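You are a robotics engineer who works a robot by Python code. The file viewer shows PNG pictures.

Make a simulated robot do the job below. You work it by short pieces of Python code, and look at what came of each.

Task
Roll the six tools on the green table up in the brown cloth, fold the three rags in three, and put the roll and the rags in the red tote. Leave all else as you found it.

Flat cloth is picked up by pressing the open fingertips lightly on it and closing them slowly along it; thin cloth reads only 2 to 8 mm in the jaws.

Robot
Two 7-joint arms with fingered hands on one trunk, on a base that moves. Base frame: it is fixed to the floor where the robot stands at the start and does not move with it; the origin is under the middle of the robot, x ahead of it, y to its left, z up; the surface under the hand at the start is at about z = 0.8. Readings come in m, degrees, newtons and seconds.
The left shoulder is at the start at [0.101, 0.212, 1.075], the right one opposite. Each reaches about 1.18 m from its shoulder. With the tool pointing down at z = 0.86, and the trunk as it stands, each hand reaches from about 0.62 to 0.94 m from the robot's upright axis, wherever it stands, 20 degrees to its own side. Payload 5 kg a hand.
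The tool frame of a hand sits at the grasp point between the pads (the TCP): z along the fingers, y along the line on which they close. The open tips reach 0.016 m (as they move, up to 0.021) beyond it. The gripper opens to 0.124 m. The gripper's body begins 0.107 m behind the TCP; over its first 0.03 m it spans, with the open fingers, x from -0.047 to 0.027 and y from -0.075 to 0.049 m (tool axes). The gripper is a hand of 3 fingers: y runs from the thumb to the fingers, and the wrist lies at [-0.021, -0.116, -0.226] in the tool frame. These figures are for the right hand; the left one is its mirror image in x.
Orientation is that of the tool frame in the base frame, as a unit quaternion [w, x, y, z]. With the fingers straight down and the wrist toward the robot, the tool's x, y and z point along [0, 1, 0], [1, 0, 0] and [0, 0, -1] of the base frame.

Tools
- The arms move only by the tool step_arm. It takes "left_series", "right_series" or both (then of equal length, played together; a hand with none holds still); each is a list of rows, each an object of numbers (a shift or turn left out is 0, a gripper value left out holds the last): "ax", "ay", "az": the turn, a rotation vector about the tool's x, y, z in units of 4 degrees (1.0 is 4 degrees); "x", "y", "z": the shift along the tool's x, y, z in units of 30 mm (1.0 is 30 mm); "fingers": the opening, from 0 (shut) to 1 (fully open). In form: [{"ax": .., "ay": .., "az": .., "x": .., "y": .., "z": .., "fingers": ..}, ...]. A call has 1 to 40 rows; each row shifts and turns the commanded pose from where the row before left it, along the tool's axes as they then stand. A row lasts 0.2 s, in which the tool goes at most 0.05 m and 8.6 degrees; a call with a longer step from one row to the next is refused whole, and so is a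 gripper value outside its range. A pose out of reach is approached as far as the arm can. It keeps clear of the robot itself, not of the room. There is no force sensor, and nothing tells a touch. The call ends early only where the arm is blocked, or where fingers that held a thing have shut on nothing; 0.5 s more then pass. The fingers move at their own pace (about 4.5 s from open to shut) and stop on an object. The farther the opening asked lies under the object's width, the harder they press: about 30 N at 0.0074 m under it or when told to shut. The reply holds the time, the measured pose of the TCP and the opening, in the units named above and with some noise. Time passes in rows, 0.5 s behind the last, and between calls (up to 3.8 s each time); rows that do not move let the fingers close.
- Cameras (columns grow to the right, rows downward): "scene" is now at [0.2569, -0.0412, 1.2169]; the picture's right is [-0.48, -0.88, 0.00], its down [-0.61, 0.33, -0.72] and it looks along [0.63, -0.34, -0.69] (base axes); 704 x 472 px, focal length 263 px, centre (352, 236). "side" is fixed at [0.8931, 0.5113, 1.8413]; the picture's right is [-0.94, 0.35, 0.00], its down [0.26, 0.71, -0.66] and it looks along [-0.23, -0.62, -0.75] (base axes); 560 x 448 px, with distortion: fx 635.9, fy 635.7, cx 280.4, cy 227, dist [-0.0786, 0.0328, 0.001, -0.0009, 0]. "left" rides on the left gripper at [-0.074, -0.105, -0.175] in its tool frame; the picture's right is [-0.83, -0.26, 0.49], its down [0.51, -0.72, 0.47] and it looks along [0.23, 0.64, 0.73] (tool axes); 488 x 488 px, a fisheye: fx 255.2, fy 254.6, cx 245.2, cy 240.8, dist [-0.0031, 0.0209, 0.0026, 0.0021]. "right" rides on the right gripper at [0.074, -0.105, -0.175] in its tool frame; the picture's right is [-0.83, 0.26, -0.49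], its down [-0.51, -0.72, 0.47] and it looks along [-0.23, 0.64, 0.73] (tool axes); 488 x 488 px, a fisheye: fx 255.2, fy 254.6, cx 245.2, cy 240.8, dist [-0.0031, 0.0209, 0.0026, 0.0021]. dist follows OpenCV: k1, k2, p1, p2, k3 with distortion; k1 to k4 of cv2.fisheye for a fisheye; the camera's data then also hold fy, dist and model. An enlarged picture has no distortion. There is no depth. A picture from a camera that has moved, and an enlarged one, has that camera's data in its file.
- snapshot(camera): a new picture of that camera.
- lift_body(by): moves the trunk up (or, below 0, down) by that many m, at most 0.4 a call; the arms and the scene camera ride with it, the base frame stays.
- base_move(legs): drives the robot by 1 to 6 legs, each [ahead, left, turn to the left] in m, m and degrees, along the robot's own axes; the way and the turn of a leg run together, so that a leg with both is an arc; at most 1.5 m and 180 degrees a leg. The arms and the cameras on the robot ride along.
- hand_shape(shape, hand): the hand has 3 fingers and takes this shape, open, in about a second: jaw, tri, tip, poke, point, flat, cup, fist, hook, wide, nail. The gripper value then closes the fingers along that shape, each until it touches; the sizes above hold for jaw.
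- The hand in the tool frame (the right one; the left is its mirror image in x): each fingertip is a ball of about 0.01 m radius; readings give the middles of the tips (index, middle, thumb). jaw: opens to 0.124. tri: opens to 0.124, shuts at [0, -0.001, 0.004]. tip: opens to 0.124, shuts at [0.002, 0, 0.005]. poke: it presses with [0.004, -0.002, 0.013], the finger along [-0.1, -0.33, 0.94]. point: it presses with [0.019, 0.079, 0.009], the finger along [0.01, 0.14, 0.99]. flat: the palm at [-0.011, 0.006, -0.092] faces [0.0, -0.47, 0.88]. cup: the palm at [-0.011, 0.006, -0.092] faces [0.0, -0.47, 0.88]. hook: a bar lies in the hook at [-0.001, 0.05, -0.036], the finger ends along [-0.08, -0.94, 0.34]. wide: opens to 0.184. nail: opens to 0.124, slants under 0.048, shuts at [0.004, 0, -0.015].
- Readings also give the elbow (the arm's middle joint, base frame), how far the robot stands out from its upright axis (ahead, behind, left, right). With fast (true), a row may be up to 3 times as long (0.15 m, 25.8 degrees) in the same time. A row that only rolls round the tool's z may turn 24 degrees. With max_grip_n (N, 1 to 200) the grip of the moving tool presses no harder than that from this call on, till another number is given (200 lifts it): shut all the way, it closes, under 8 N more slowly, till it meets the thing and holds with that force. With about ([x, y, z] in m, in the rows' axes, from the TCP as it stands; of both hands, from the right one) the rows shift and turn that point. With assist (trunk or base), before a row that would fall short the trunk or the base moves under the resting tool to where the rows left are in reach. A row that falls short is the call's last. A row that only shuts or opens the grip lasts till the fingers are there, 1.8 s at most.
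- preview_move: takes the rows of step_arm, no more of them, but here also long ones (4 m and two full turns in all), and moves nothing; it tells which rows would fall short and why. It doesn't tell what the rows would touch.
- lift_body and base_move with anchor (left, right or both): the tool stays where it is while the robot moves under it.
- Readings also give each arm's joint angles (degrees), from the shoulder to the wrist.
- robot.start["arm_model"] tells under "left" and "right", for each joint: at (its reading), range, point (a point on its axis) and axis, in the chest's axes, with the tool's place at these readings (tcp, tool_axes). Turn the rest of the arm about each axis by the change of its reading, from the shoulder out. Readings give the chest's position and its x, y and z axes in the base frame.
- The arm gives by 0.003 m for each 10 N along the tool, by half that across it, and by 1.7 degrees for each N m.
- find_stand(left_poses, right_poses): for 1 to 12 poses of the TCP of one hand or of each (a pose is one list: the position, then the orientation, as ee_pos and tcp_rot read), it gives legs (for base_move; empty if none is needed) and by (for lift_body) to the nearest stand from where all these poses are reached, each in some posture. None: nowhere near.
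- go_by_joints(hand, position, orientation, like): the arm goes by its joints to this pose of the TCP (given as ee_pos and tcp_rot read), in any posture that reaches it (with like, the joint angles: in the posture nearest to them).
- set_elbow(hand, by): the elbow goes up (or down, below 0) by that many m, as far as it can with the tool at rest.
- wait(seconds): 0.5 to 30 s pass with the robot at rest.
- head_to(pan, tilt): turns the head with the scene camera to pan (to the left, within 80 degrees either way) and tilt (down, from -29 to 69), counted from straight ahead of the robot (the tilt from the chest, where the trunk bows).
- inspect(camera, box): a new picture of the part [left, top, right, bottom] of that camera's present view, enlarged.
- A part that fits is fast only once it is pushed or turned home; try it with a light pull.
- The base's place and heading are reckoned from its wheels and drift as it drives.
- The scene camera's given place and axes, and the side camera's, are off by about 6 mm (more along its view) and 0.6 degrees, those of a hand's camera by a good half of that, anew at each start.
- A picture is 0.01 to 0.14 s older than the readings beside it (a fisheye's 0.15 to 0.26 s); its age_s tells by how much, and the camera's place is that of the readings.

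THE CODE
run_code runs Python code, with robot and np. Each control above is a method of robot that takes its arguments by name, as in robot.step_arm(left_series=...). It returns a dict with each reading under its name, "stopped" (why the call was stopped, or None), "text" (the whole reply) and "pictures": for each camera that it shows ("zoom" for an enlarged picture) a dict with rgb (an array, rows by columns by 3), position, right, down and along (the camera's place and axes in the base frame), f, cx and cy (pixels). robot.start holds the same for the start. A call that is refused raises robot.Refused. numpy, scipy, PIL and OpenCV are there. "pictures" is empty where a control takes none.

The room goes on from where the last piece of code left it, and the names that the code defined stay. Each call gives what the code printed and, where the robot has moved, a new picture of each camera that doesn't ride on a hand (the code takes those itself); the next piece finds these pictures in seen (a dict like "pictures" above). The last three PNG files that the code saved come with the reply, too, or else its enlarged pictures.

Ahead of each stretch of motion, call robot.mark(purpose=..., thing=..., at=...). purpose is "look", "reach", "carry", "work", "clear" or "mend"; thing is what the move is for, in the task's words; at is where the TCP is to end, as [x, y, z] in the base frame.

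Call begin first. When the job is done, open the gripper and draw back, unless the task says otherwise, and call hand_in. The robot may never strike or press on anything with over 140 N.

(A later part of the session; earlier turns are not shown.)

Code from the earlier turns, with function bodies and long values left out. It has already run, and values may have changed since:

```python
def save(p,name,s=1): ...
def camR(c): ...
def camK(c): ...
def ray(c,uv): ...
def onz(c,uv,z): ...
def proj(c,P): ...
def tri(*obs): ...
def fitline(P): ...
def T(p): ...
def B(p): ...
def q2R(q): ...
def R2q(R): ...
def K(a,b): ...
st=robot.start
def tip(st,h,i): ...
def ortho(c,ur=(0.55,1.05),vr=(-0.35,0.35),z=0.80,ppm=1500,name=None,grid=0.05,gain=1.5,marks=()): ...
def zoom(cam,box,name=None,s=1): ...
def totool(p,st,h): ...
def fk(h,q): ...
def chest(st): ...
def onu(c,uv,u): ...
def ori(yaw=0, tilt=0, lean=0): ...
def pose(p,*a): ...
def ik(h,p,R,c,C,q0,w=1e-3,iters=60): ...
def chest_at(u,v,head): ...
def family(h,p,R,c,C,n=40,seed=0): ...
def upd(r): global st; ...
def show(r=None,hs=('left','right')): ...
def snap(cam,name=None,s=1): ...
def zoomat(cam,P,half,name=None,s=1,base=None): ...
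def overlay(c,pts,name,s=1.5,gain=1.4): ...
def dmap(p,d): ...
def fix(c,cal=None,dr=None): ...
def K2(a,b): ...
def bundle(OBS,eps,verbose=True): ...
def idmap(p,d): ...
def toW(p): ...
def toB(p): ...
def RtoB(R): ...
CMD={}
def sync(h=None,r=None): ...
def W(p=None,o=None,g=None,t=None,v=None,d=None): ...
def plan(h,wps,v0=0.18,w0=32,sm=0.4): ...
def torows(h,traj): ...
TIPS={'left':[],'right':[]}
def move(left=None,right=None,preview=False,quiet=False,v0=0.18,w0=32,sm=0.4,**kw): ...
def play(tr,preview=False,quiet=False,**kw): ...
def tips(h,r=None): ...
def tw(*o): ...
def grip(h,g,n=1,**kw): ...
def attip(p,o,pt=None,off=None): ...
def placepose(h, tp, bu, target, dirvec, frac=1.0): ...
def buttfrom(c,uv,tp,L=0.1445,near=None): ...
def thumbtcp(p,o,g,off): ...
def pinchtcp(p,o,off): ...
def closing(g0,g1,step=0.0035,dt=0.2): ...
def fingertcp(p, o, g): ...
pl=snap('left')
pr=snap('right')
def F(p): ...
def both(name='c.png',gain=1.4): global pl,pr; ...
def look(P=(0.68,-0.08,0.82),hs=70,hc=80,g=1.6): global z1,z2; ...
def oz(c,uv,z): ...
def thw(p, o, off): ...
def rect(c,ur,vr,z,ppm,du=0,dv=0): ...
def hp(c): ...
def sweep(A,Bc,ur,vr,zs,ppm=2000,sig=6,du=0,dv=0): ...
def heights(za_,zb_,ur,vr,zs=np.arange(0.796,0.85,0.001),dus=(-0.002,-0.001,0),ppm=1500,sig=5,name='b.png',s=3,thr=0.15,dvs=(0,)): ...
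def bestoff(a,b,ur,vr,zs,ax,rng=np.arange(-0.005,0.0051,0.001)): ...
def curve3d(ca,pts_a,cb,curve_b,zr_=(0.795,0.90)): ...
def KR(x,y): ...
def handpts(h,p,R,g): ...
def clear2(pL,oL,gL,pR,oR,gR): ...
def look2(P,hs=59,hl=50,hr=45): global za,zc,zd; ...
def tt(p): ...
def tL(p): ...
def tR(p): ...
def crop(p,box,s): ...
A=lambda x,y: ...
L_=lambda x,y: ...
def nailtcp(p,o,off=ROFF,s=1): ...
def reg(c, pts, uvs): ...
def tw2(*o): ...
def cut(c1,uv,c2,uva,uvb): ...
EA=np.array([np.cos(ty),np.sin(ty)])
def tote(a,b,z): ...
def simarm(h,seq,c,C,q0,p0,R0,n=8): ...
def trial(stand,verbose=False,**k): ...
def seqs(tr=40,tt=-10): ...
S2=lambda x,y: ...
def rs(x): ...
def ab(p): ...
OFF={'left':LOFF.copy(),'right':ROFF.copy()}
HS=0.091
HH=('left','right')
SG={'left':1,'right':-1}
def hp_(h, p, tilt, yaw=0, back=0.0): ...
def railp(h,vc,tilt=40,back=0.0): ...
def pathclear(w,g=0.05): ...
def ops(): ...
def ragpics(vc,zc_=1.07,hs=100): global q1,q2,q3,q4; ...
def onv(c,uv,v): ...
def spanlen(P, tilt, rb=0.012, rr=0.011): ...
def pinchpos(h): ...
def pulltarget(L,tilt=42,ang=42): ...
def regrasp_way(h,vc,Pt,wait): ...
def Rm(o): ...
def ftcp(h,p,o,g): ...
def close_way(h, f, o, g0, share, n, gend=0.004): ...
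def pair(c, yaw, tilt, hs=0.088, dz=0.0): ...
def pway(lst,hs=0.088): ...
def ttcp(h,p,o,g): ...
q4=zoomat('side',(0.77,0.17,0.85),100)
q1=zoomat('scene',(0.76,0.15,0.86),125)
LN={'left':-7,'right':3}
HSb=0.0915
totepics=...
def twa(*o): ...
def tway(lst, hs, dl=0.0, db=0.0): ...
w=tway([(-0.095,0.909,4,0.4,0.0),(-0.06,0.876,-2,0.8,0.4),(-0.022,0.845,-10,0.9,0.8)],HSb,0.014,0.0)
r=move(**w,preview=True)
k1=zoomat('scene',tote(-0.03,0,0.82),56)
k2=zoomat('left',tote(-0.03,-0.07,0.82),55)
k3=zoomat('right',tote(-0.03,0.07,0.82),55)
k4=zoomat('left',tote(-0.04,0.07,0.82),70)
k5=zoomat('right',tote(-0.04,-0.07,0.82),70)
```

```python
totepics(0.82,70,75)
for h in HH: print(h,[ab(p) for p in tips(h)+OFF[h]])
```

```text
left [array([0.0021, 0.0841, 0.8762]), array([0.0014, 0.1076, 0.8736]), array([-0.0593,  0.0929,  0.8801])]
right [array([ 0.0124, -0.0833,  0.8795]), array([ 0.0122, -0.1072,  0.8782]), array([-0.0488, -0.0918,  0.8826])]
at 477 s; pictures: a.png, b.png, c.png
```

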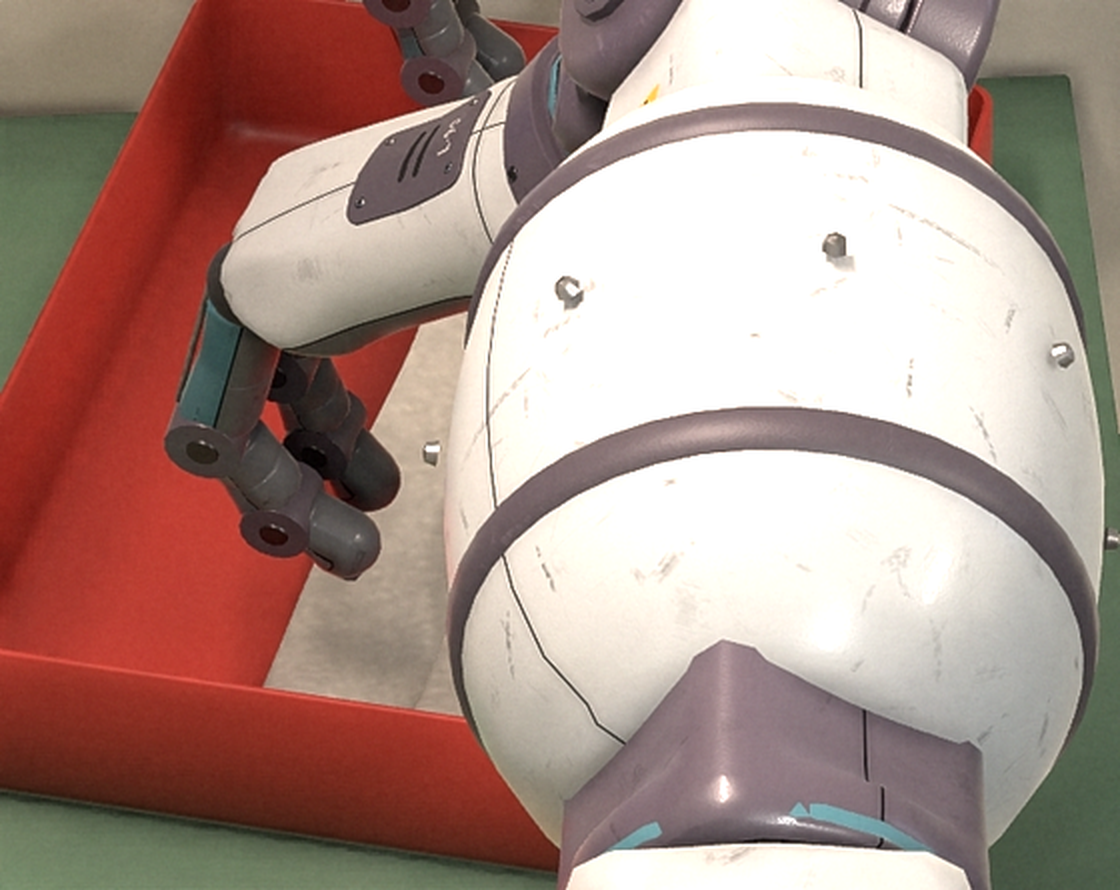

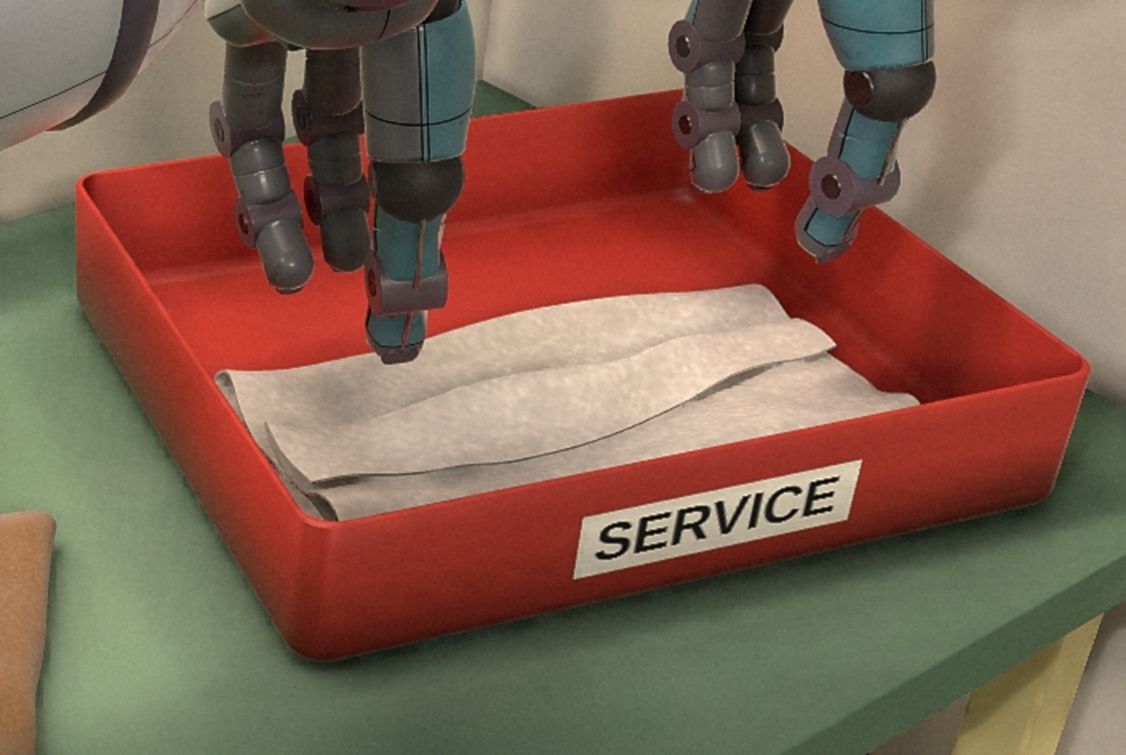

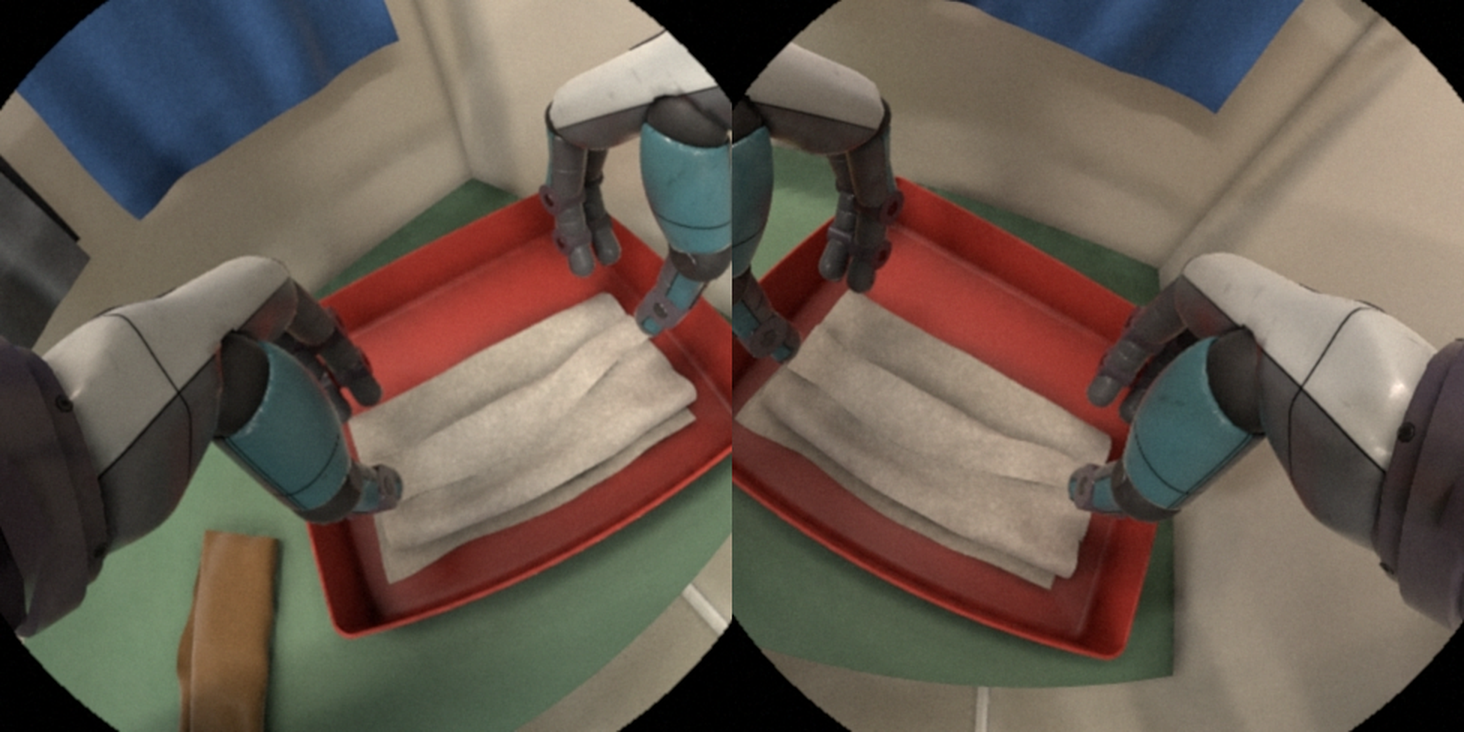

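```python
for h in HH:
    seen_={}
    for s,o,t in TIPS[h]:
        if s=='jaw': seen_[round(o,3)]=t
    for o in sorted(seen_)[::3]: print(h,o,seen_[o])
k1=zoomat('scene',tote(-0.04,0.0,0.815),48); save(np.clip(k1['rgb']*2.0,0,255).astype(np.uint8),'a.png',2)
k2=zoomat('left',tote(-0.04,0.0,0.815),120); save(np.clip(k2['rgb']*1.7,0,255).astype(np.uint8),'b.png',2)
k3=zoomat('right',tote(-0.04,0.0,0.815),120); save(np.clip(k3['rgb']*1.7,0,255).astype(np.uint8),'c.png',2)
```

```text
left 0.0 [[-0.0093, 0.0049, 0.0062], [0.0162, 0.001, 0.004], [-0.0002, -0.0122, 0.0053]]
left 0.009 [[-0.0085, 0.0098, 0.0034], [0.0152, 0.0126, 0.0042], [-0.0003, -0.0094, 0.0022]]
left 0.02 [[-0.0076, 0.0172, 0.0034], [0.0146, 0.0224, 0.004], [0.0008, -0.0157, 0.0029]]
left 0.027 [[-0.0089, 0.0232, 0.0051], [0.0149, 0.0229, 0.0052], [0.0001, -0.0247, 0.0039]]
left 0.032 [[-0.0085, 0.0241, 0.0046], [0.0165, 0.0237, 0.0047], [-0.0001, -0.0283, 0.0049]]
left 0.047 [[-0.0078, 0.0339, 0.0052], [0.015, 0.0333, 0.0054], [-0.0011, -0.0366, 0.0042]]
left 0.051 [[-0.0093, 0.0351, 0.0043], [0.0154, 0.0347, 0.0048], [0.0003, -0.0359, 0.0034]]
left 0.076 [[-0.0089, 0.0511, 0.0043], [0.0162, 0.0465, 0.0046], [0.0002, -0.0488, 0.004]]
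left 0.084 [[-0.0096, 0.052, 0.0045], [0.0159, 0.0523, 0.0052], [0.0002, -0.0544, 0.0028]]
left 0.097 [[-0.0091, 0.0586, 0.0052], [0.0163, 0.0582, 0.0051], [0.0001, -0.0602, 0.0031]]
left 0.123 [[-0.0076, 0.0707, 0.0041], [0.016, 0.0715, 0.0045], [0.0005, -0.0721, 0.0018]]
right 0.0 [[0.0081, 0.0057, 0.006], [-0.0157, 0.0012, 0.0054], [0.0002, -0.0111, 0.0053]]
right 0.004 [[0.0084, 0.0102, 0.0041], [-0.0149, 0.0086, 0.004], [0.0011, -0.0077, 0.0016]]
right 0.009 [[0.0091, 0.0108, 0.0037], [-0.0144, 0.0114, 0.0043], [0.0001, -0.0116, 0.0021]]
right 0.014 [[0.0079, 0.0151, 0.005], [-0.016, 0.0169, 0.0049], [0.0008, -0.018, 0.0029]]
right 0.028 [[0.0082, 0.023, 0.0056], [-0.0149, 0.0243, 0.0048], [0.0005, -0.0249, 0.0029]]
right 0.031 [[0.0096, 0.0252, 0.0044], [-0.0163, 0.0243, 0.0049], [-0.0006, -0.0263, 0.004]]
right 0.034 [[0.0095, 0.0266, 0.0052], [-0.0163, 0.027, 0.0053], [0.0002, -0.0284, 0.0037]]
right 0.047 [[0.0079, 0.0323, 0.0048], [-0.0144, 0.0332, 0.0048], [0.0003, -0.0341, 0.0031]]
right 0.066 [[0.0082, 0.0416, 0.0045], [-0.0155, 0.0434, 0.0051], [0.0003, -0.0444, 0.003]]
right 0.119 [[0.009, 0.0702, 0.0044], [-0.016, 0.0725, 0.0052], [-0.0009, -0.0724, 0.0026]]
right 0.122 [[0.009, 0.0702, 0.0044], [-0.016, 0.0725, 0.0052], [0.0003, -0.0714, 0.0018]]
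at 477 s; pictures: a.png, b.png, c.png
```

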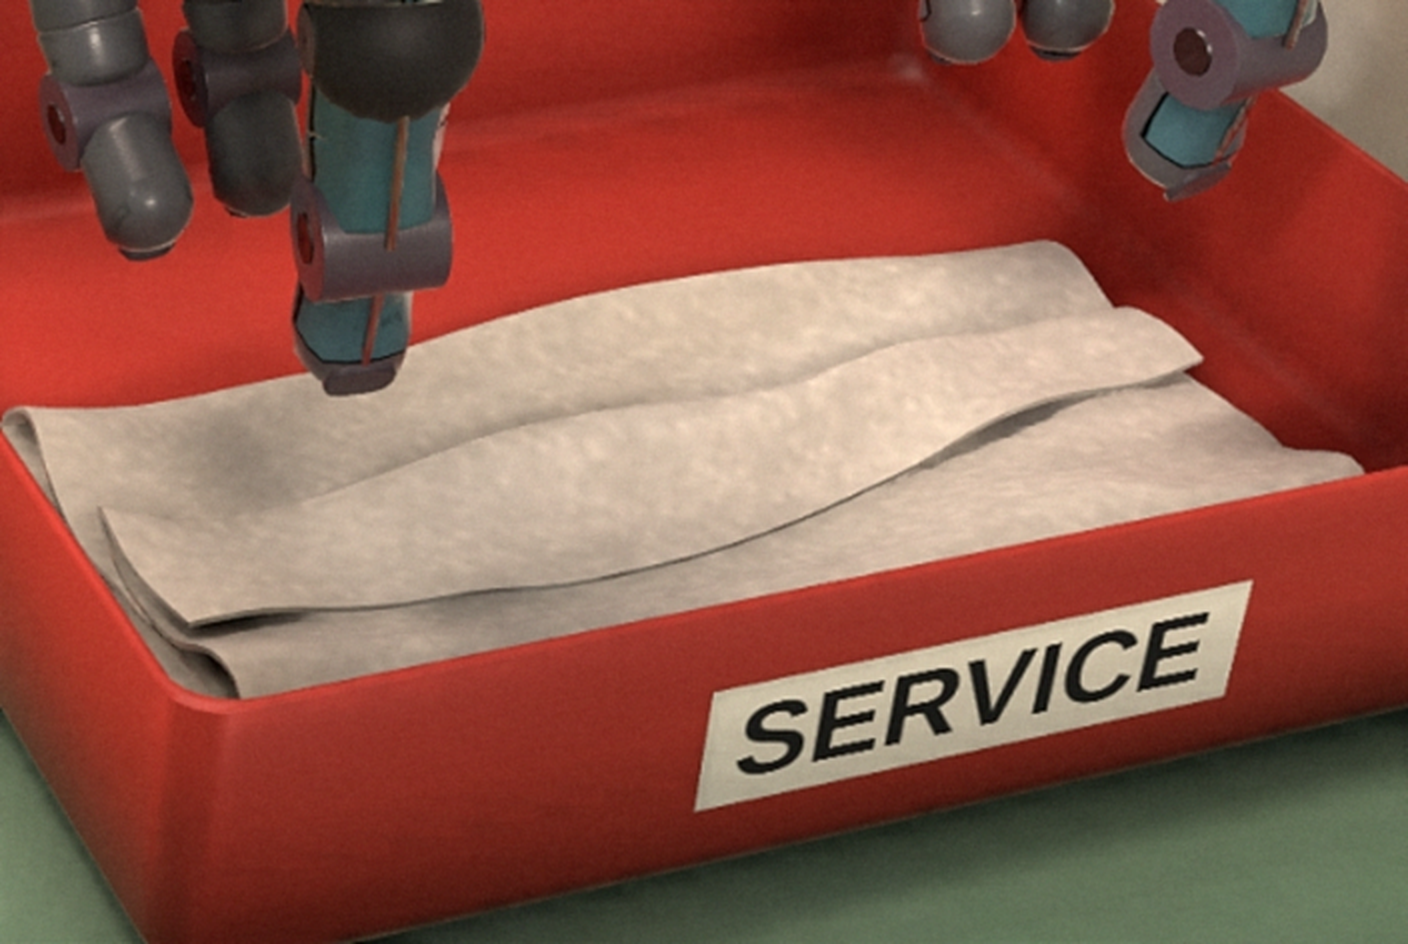

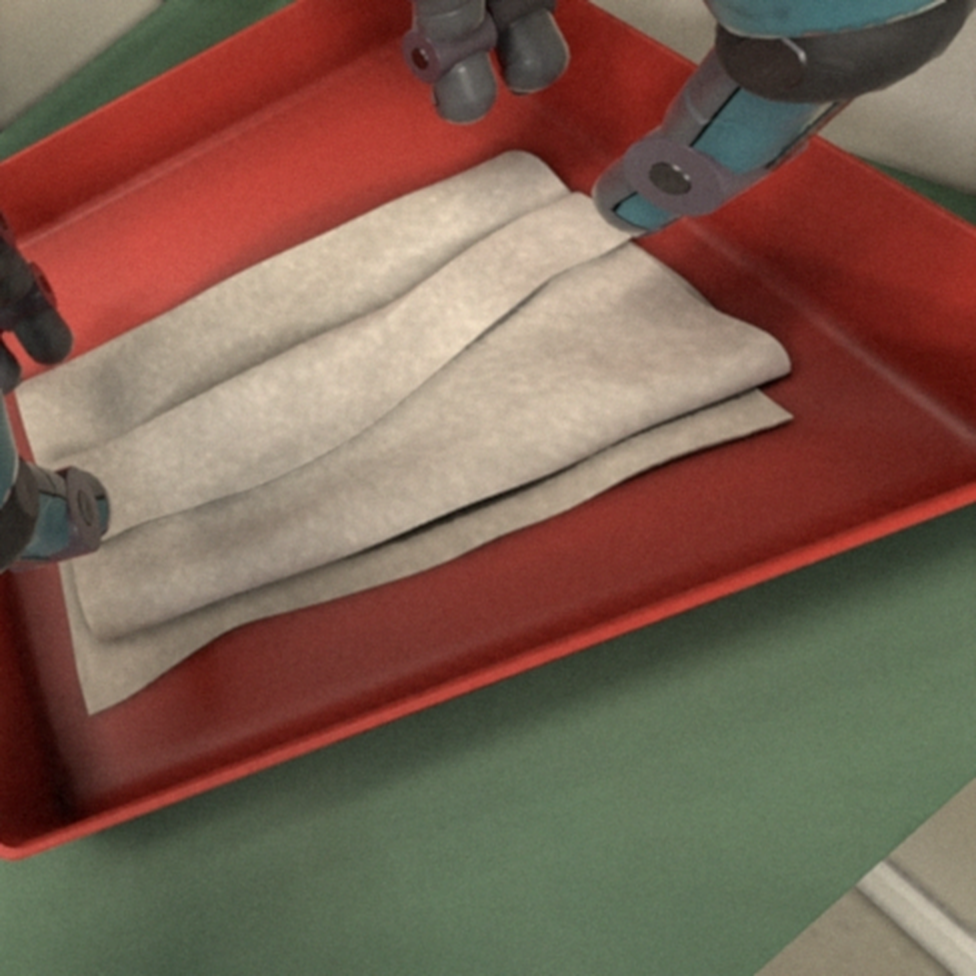

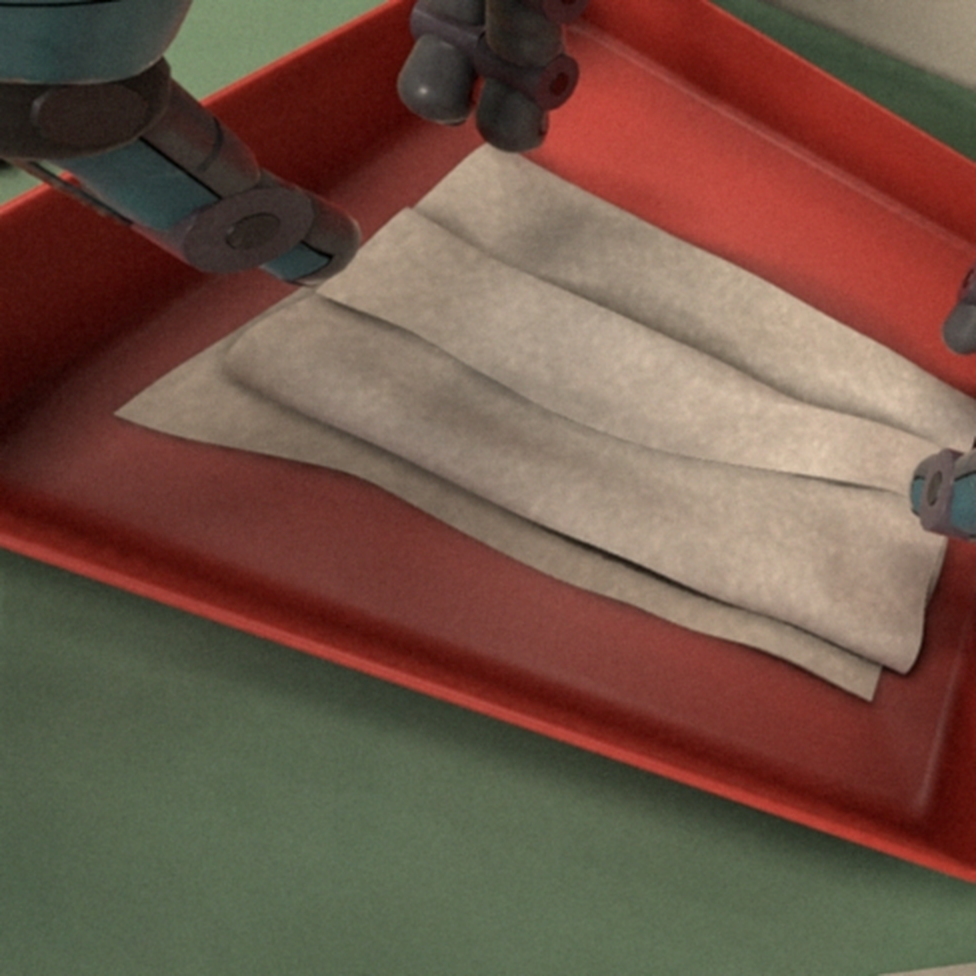

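```python
print('hem L corner',twa((k1,S2(190,626)),(k3,S2(318,292))))
print('cuff fold L',twa((k1,S2(101,509)),(k3,S2(405,209))))
print('bottom hem L',twa((k2,S2(90,714)),(k3,S2(114,413))))
print('bottom hem R',twa((k2,S2(793,417)),(k3,S2(873,699))))
print('fold2 R',twa((k2,S2(790,368)),(k3,S2(908,670))))
print('cuff fold R',twa((k1,S2(1130,309)),(k2,S2(582,195))))
def curve_tri(ca,pa,cb,pb):
    pb=np.array(pb,float); t=np.linspace(0,len(pb)-1,300); Pb=np.c_[np.interp(t,range(len(pb)),pb[:,0]),np.interp(t,range(len(pb)),pb[:,1])]
    for p in pa:
        best=min((twa((ca,S2(*p)),(cb,S2(*q))) for q in Pb[::3]),key=lambda r:r[1]); print(p,best)
hemS=[(300,609),(450,599),(600,580),(750,540),(870,491),(970,432),(1060,399),(1160,373)]
hemL=[(105,541),(160,519),(240,491),(300,468),(360,433),(420,385),(480,335),(550,280),(630,240)]
hemR=[(318,292),(400,328),(470,365),(540,408),(620,440),(700,461),(800,477),(905,493)]
curve_tri(k1,hemS,k2,hemL); print(); curve_tri(k1,hemS[:-1],k3,hemR)
```

```text
hem L corner (array([-0.0535,  0.1154,  0.8114]), np.float64(0.0018744022443808457))
cuff fold L (array([-0.0142,  0.1179,  0.8132]), np.float64(0.002095326838628264))
bottom hem L (array([-0.1044,  0.1332,  0.7961]), np.float64(0.0018112985231951728))
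bottom hem R (array([-0.1005, -0.1235,  0.7981]), np.float64(0.0025451699943425357))
fold2 R (array([-0.0879, -0.1322,  0.8025]), np.float64(0.002540482730801665))
cuff fold R (array([-0.0013, -0.1274,  0.809 ]), np.float64(5.807807382251687e-05))
(300, 609) (array([-0.0519,  0.0936,  0.8112]), np.float64(0.000224351366826919))
(450, 599) (array([-0.0525,  0.062 ,  0.8072]), np.float64(0.00046418036128056993))
(600, 580) (array([-0.0532,  0.0288,  0.8048]), np.float64(0.00017472508386562512))
(750, 540) (array([-0.0496, -0.0068,  0.8046]), np.float64(0.00023469238115357365))
(870, 491) (array([-0.0409, -0.0396,  0.8042]), np.float64(0.00018097345605653503))
(970, 432) (array([-0.0346, -0.0665,  0.8094]), np.float64(0.00045306353581601934))
(1060, 399) (array([-0.0288, -0.0912,  0.8092]), np.float64(0.00021501856351708573))
(1160, 373) (array([-0.0273, -0.1165,  0.8099]), np.float64(0.00037426972936867054))

(300, 609) (array([-0.0556,  0.0955,  0.8142]), np.float64(0.0001871289472302906))
(450, 599) (array([-0.0557,  0.0632,  0.8094]), np.float64(8.568059591057098e-05))
(600, 580) (array([-0.0598,  0.0334,  0.8104]), np.float64(0.0002328228919385069))
(750, 540) (array([-0.0576, -0.0011,  0.811 ]), np.float64(7.73779116387892e-05))
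(870, 491) (array([-0.0524, -0.0309,  0.8132]), np.float64(0.0001136980194448511))
(970, 432) (array([-0.0469, -0.0565,  0.8189]), np.float64(0.00016382639918268032))
(1060, 399) (array([-0.0394, -0.0828,  0.8173]), np.float64(3.279904964801349e-05))
at 477 s; pictures: none, as the robot has not moved
```

```python
PIN={'left':(-0.075,0.074),'right':(-0.068,-0.103)}; G0={'left':0.006,'right':0.014}
def spread(h,g,zt=0.8212,dz=0.003):
    dy=g+0.0215; t=np.degrees(np.arcsin((dz+0.0012+0.008*g)/dy)); o=(-15.3,t,LN[h])
    return ttcp(h,tote(*PIN[h],zt),o,g),o
w={}
for h in HH:
    p,o=spread(h,G0[h]); w[h]=[W(p+[0,0,0.02],o,g=G0[h],t=1.2),W(p,o,t=0.8)]
print(pathclear(w,0.01))
r=move(**w,preview=True)
```

```text
0.021
12 rows; every row is in reach
left fingertips at the last pose, as now bent (base frame): [[0.638, -0.543, 0.825], [0.649, -0.523, 0.822], [0.591, -0.504, 0.817]]
right fingertips at the last pose, as now bent (base frame): [[0.562, -0.692, 0.825], [0.55, -0.714, 0.824], [0.507, -0.668, 0.818]]
at 477 s; pictures: scene, side
```

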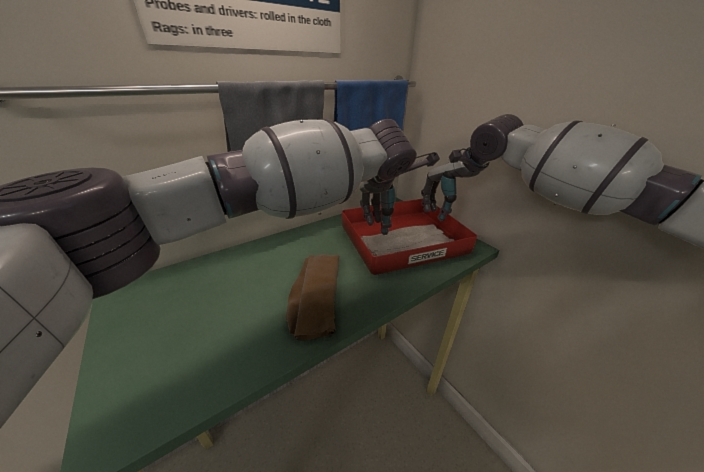

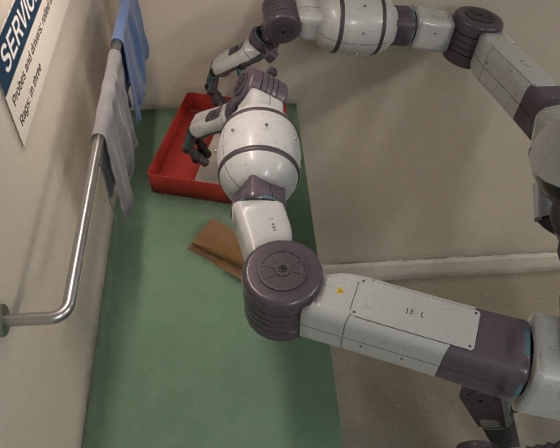

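```python
robot.mark(purpose='mend',thing='turned-back hem of the beige rag',at=F(w['left'][-1]['p']))
r=move(**w)
for h in HH: print(h,[ab(p) for p in tips(h)+OFF[h]], st[h+'_fingertips'])
k1=zoomat('scene',tote(-0.04,0.0,0.815),55); save(np.clip(k1['rgb']*2.0,0,255).astype(np.uint8),'a.png',1.6)
k2=zoomat('left',tote(-0.05,0.02,0.815),110); k3=zoomat('right',tote(-0.05,-0.03,0.815),110)
save(np.clip(np.hstack([k2['rgb'],k3['rgb']])*1.7,0,255).astype(np.uint8),'b.png',1.5)
```

```text
left err mm [-0.1  0.5 -1.4] deg [ 0.4 -0.2 -0.1]
right err mm [ 0.1 -0.  -1.1] deg [ 0.1 -0.1  0.2]
left tcp [ 0.7392 -0.322   0.8244] y [ 0.95 -0.26  0.15] z [ 0.11 -0.16 -0.98] open 0.0046 q [125.2, 0.4, -94.4, 85.8, 42.8, -79.4, 95.9] elbow [0.673 0.202 1.061]
right tcp [ 0.7057 -0.5036  0.8258] y [ 0.96 -0.27  0.12] z [ 0.13  0.02 -0.99] open 0.0143 q [111.8, 74.4, -76.9, 98.1, 69.1, -48.2, 28.7] elbow [ 0.118 -0.508  1.042]
t 479.7 base [0.1217, 0.1733, -34.0] chest [0.1926, 0.1282, 1.0881] []
left [array([-0.048 ,  0.0661,  0.8226]), array([-0.0484,  0.0893,  0.8192]), array([-0.0747,  0.0739,  0.8188])] [[-0.0081, 0.0133, 0.0049], [0.0153, 0.0125, 0.0052], [-0.0004, -0.0136, 0.0037]]
right [array([-0.0327, -0.0936,  0.822 ]), array([-0.0327, -0.1188,  0.822 ]), array([-0.0675, -0.1014,  0.8185])] [[0.0093, 0.0172, 0.0054], [-0.0158, 0.0173, 0.0041], [0.0014, -0.0178, 0.0043]]
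at 480 s; pictures: scene, side, a.png, b.png
```

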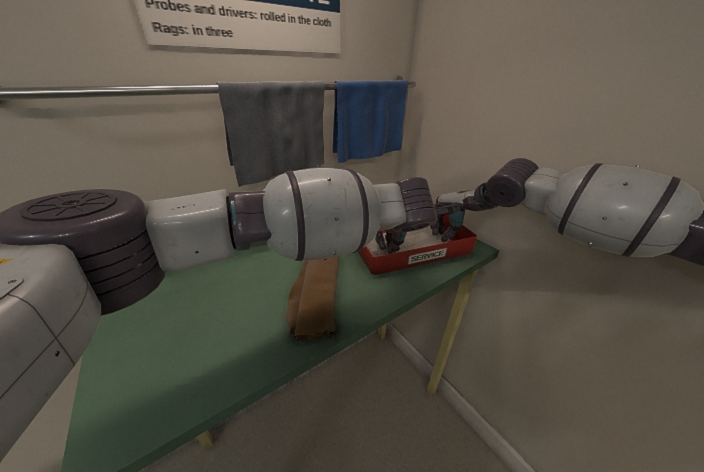

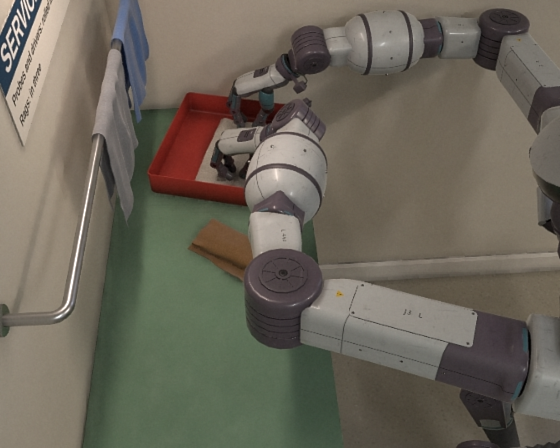

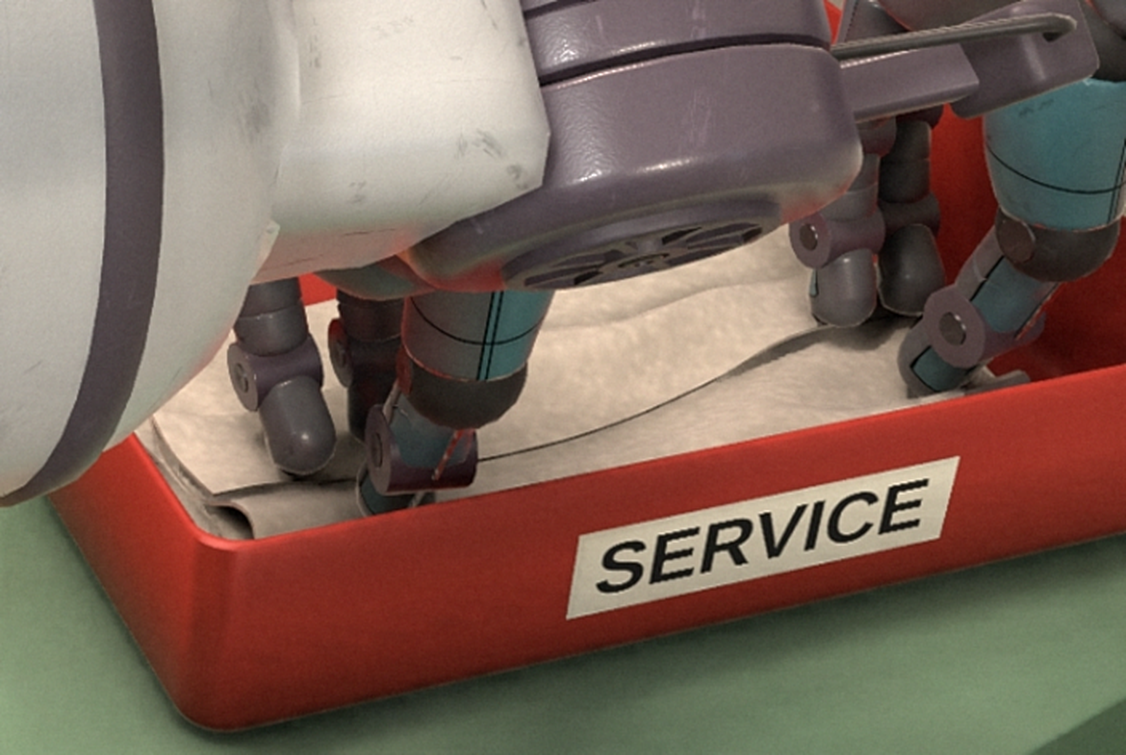

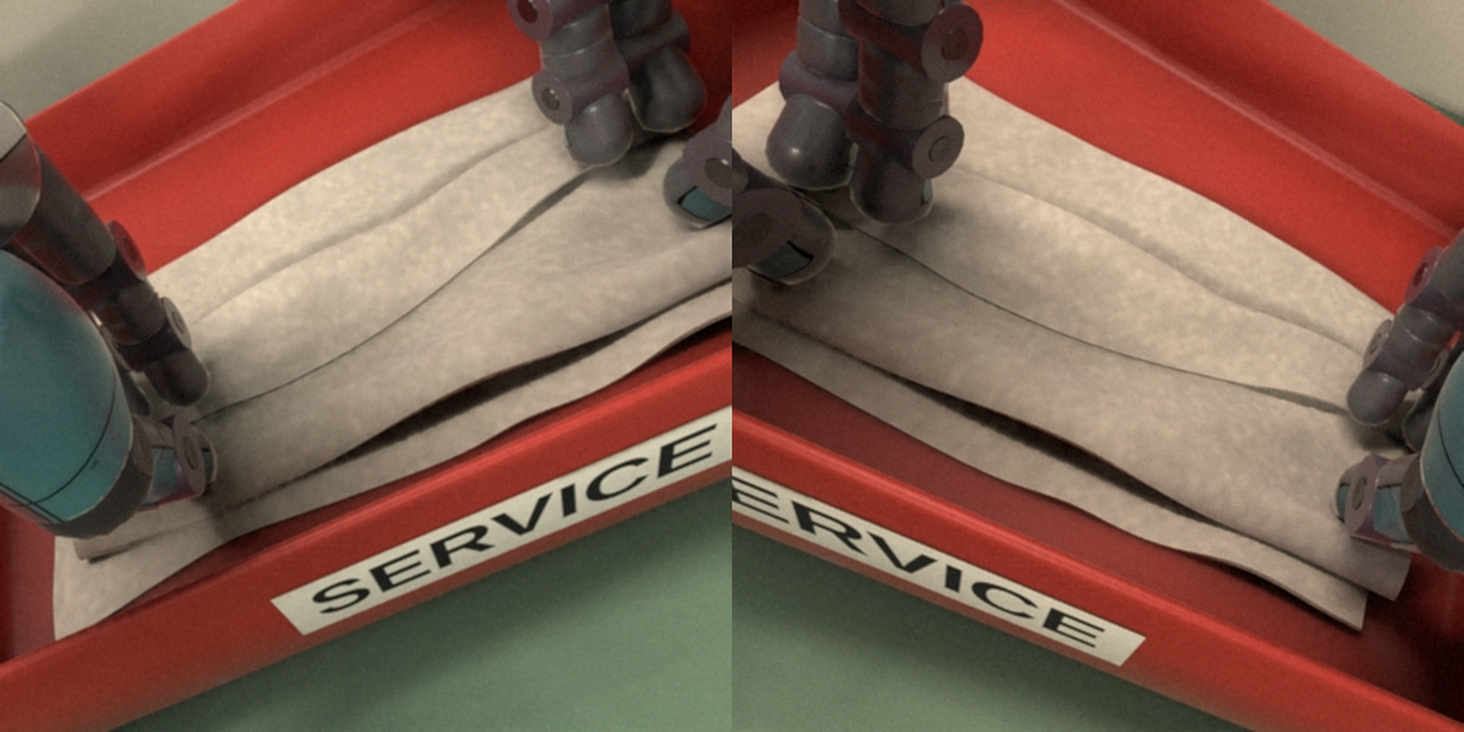

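```python
G1={'left':0.098,'right':0.090}; DZ={'left':0.0022,'right':0.0012}
w={}
for h in HH:
    p,o=spread(h,G0[h],0.8180,DZ[h]); w[h]=[W(p,o,t=0.4)]
    for g in np.linspace(G0[h],G1[h],19)[1:]:
        p,o=spread(h,g,0.8180,DZ[h]); w[h].append(W(p,o,g=g,t=0.2))
robot.mark(purpose='mend',thing='turned-back hem of the beige rag',at=F(w['left'][-1]['p']))
r=move(**w,sm=0.2)
for h in HH: print(h,[ab(p) for p in tips(h)+OFF[h]], st[h+'_fingertips'])
def tz():
    global k1,k2,k3
    k1=zoomat('scene',tote(-0.03,0.0,0.815),60); save(np.clip(k1['rgb']*2.0,0,255).astype(np.uint8),'a.png',1.6)
    k2=zoomat('left',tote(-0.03,0.02,0.815),125); k3=zoomat('right',tote(-0.03,-0.03,0.815),125)
    save(np.clip(np.hstack([k2['rgb'],k3['rgb']])*1.7,0,255).astype(np.uint8),'b.png',1.5)
tz()
```

```text
left err mm [ 0.   0.1 -0.5] deg [-0.2  0.1 -0. ]
right err mm [ 0.1  0.2 -0.1] deg [ 0.2 -0.1  0.1]
left tcp [ 0.7841 -0.3346  0.8221] y [ 0.96 -0.26  0.04] z [ 0.01 -0.13 -0.99] open 0.0973 q [124.5, -1.5, -91.7, 74.5, 50.2, -75.3, 86.1] elbow [0.667 0.187 1.056]
right tcp [ 0.7427 -0.5135  0.823 ] y [ 0.96 -0.27  0.02] z [ 0.04  0.04 -1.  ] open 0.0889 q [113.3, 67.5, -75.9, 88.7, 73.6, -54.6, 22.9] elbow [ 0.174 -0.501  1.035]
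t 484.4 base [0.1217, 0.1733, -34.0] chest [0.1925, 0.1285, 1.0878] []
left [array([0.0444, 0.0658, 0.8204]), array([0.0438, 0.0906, 0.8174]), array([-0.0752,  0.0738,  0.8167])] [[-0.0082, 0.0594, 0.005], [0.0168, 0.0587, 0.005], [-0.0002, -0.0602, 0.0031]]
right [array([ 0.0417, -0.0942,  0.8183]), array([ 0.0416, -0.1186,  0.8192]), array([-0.0703, -0.1041,  0.8172])] [[0.0085, 0.0536, 0.0054], [-0.0158, 0.0536, 0.0033], [-0.0014, -0.0583, 0.0034]]
at 484 s; pictures: scene, side, a.png, b.png
```

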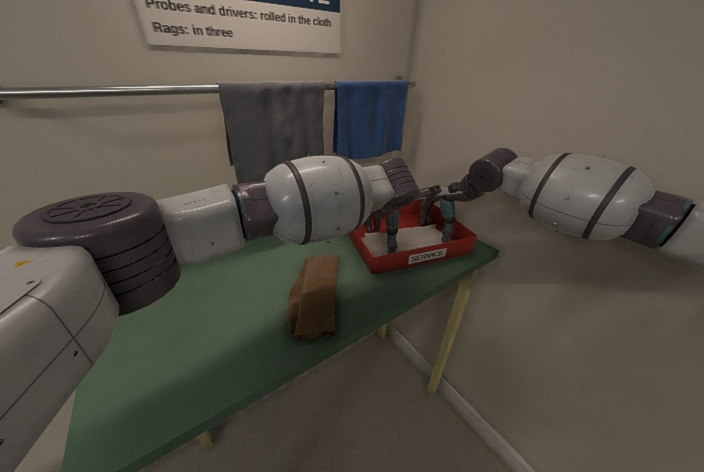

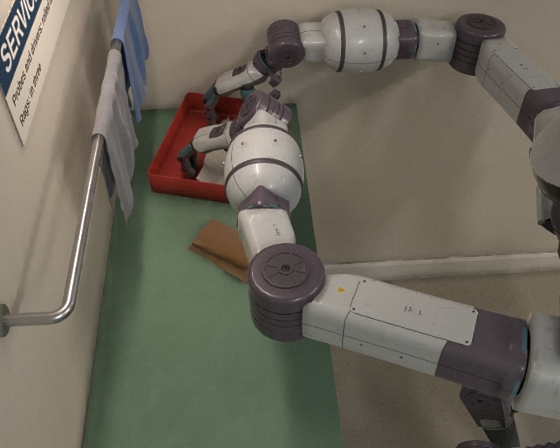

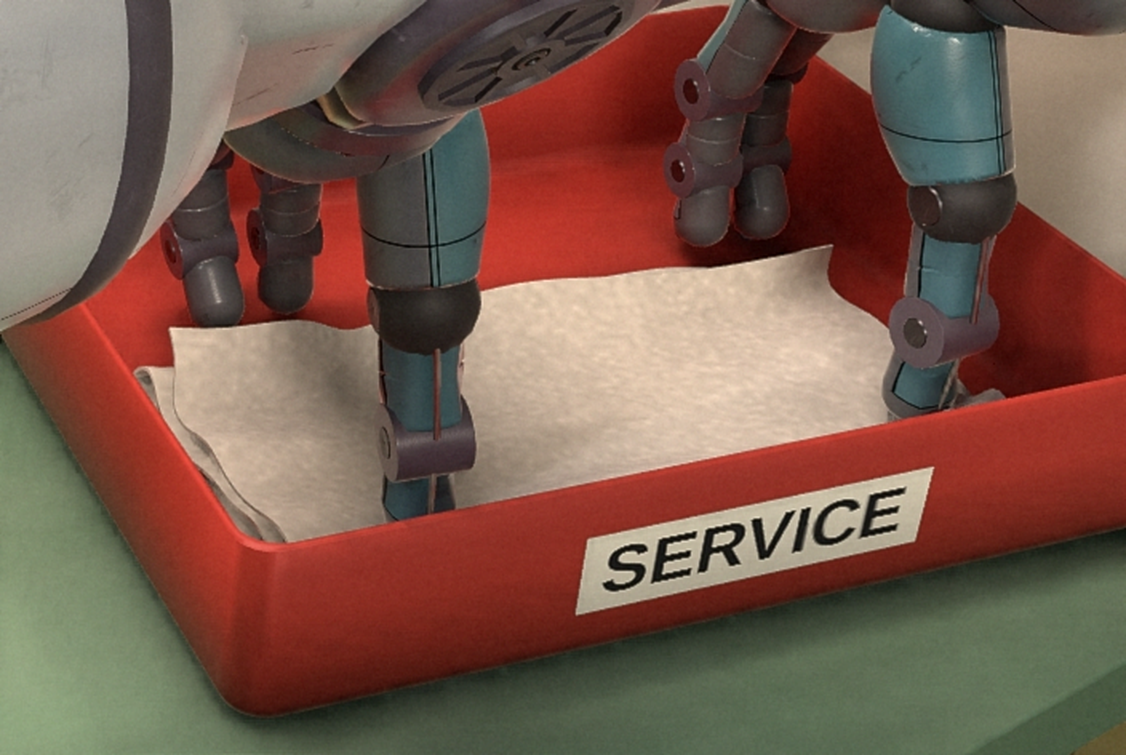

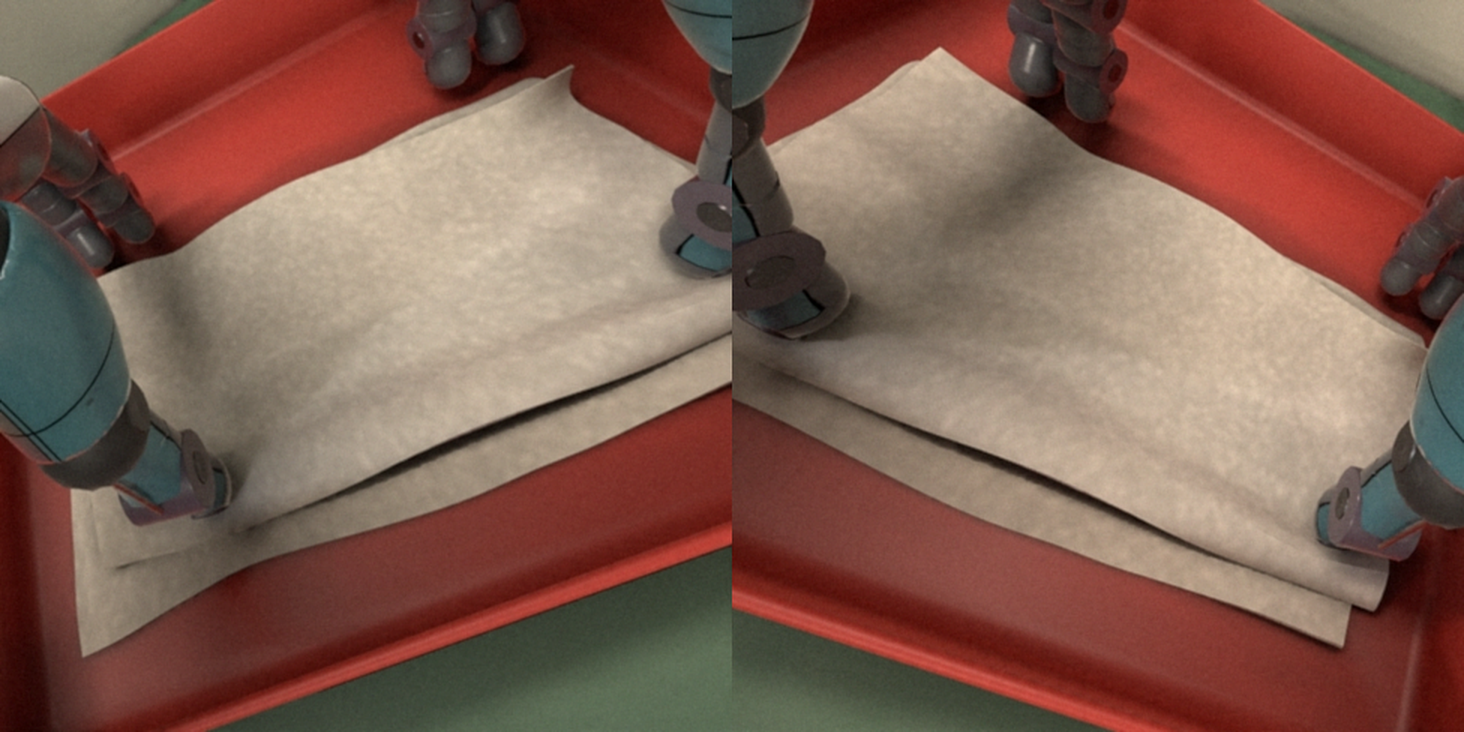

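```python
vc=-0.1325
w={}
for h in HH:
    v=vc+SG[h]*HS; p=toW(CMD[h][0])
    w[h]=[W(d=[0,0,0.035],t=0.5),W(d=[0,0.02,0.06],g=0.046,t=0.5),
          W(hp_(h,(0.81,v-0.07,1.16),28),(-3,28,LN[h]),t=1.6),W(railp(h,vc,40,0.085),(0,40,LN[h]),t=0.9),W(railp(h,vc,40,0.04),t=0.6)]
print(pathclear(w,0.08))
r=move(**w,preview=True)
```

```text
0.018
23 rows; every row is in reach
left fingertips at the last pose, as now bent (base frame): [[0.907, -0.317, 1.266], [0.916, -0.293, 1.264], [0.821, -0.281, 1.19]]
right fingertips at the last pose, as now bent (base frame): [[0.853, -0.486, 1.264], [0.846, -0.51, 1.264], [0.768, -0.47, 1.193]]
at 484 s; pictures: scene, side
```

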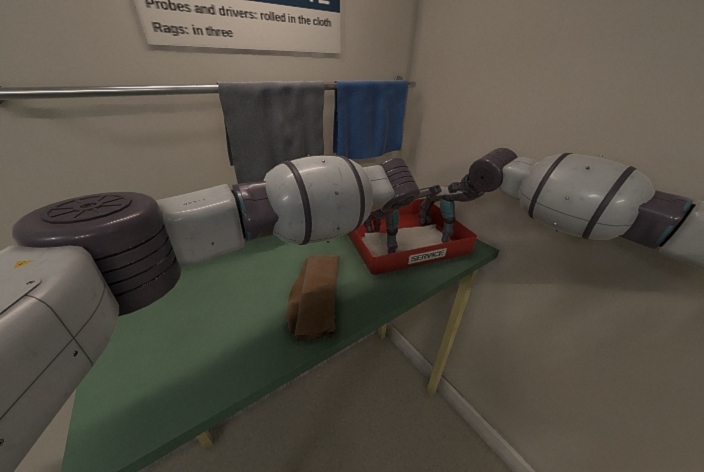

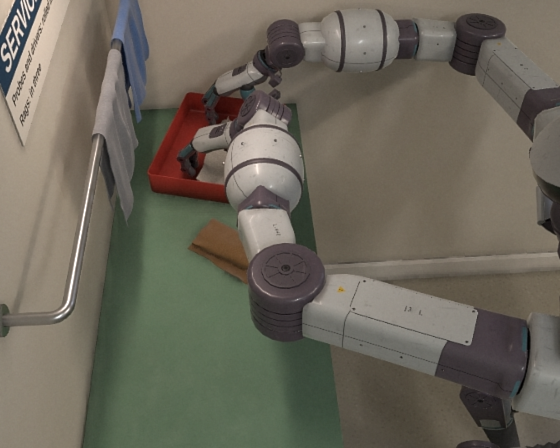

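```python
robot.mark(purpose='reach',thing='grey rag',at=F(w['left'][-1]['p']))
r=move(**w)
ragpics(vc)
```

```text
left err mm [ 2.  -0.2 -0.9] deg [ 0.1 -0.1  0. ]
right err mm [ 0.4 -0.2 -1.3] deg [0.2 0.2 0.2]
left tcp [ 0.9121 -0.0348  1.2316] y [ 0.77 -0.    0.64] z [ 0.64 -0.12 -0.76] open 0.0462 q [150.2, 29.4, -88.4, 102.5, 36.3, -88.4, 86.9] elbow [0.667 0.451 1.251]
right tcp [ 0.9126 -0.2314  1.2324] y [ 0.77 -0.    0.64] z [ 0.64  0.06 -0.77] open 0.0465 q [132.3, 47.3, -66.4, 94.9, 56.8, -49.9, 38.6] elbow [ 0.332 -0.447  1.125]
t 489.4 base [0.1217, 0.1733, -34.0] chest [0.1927, 0.128, 1.0881] []
at 489 s; pictures: scene, side, a.png, b.png, c.png
```

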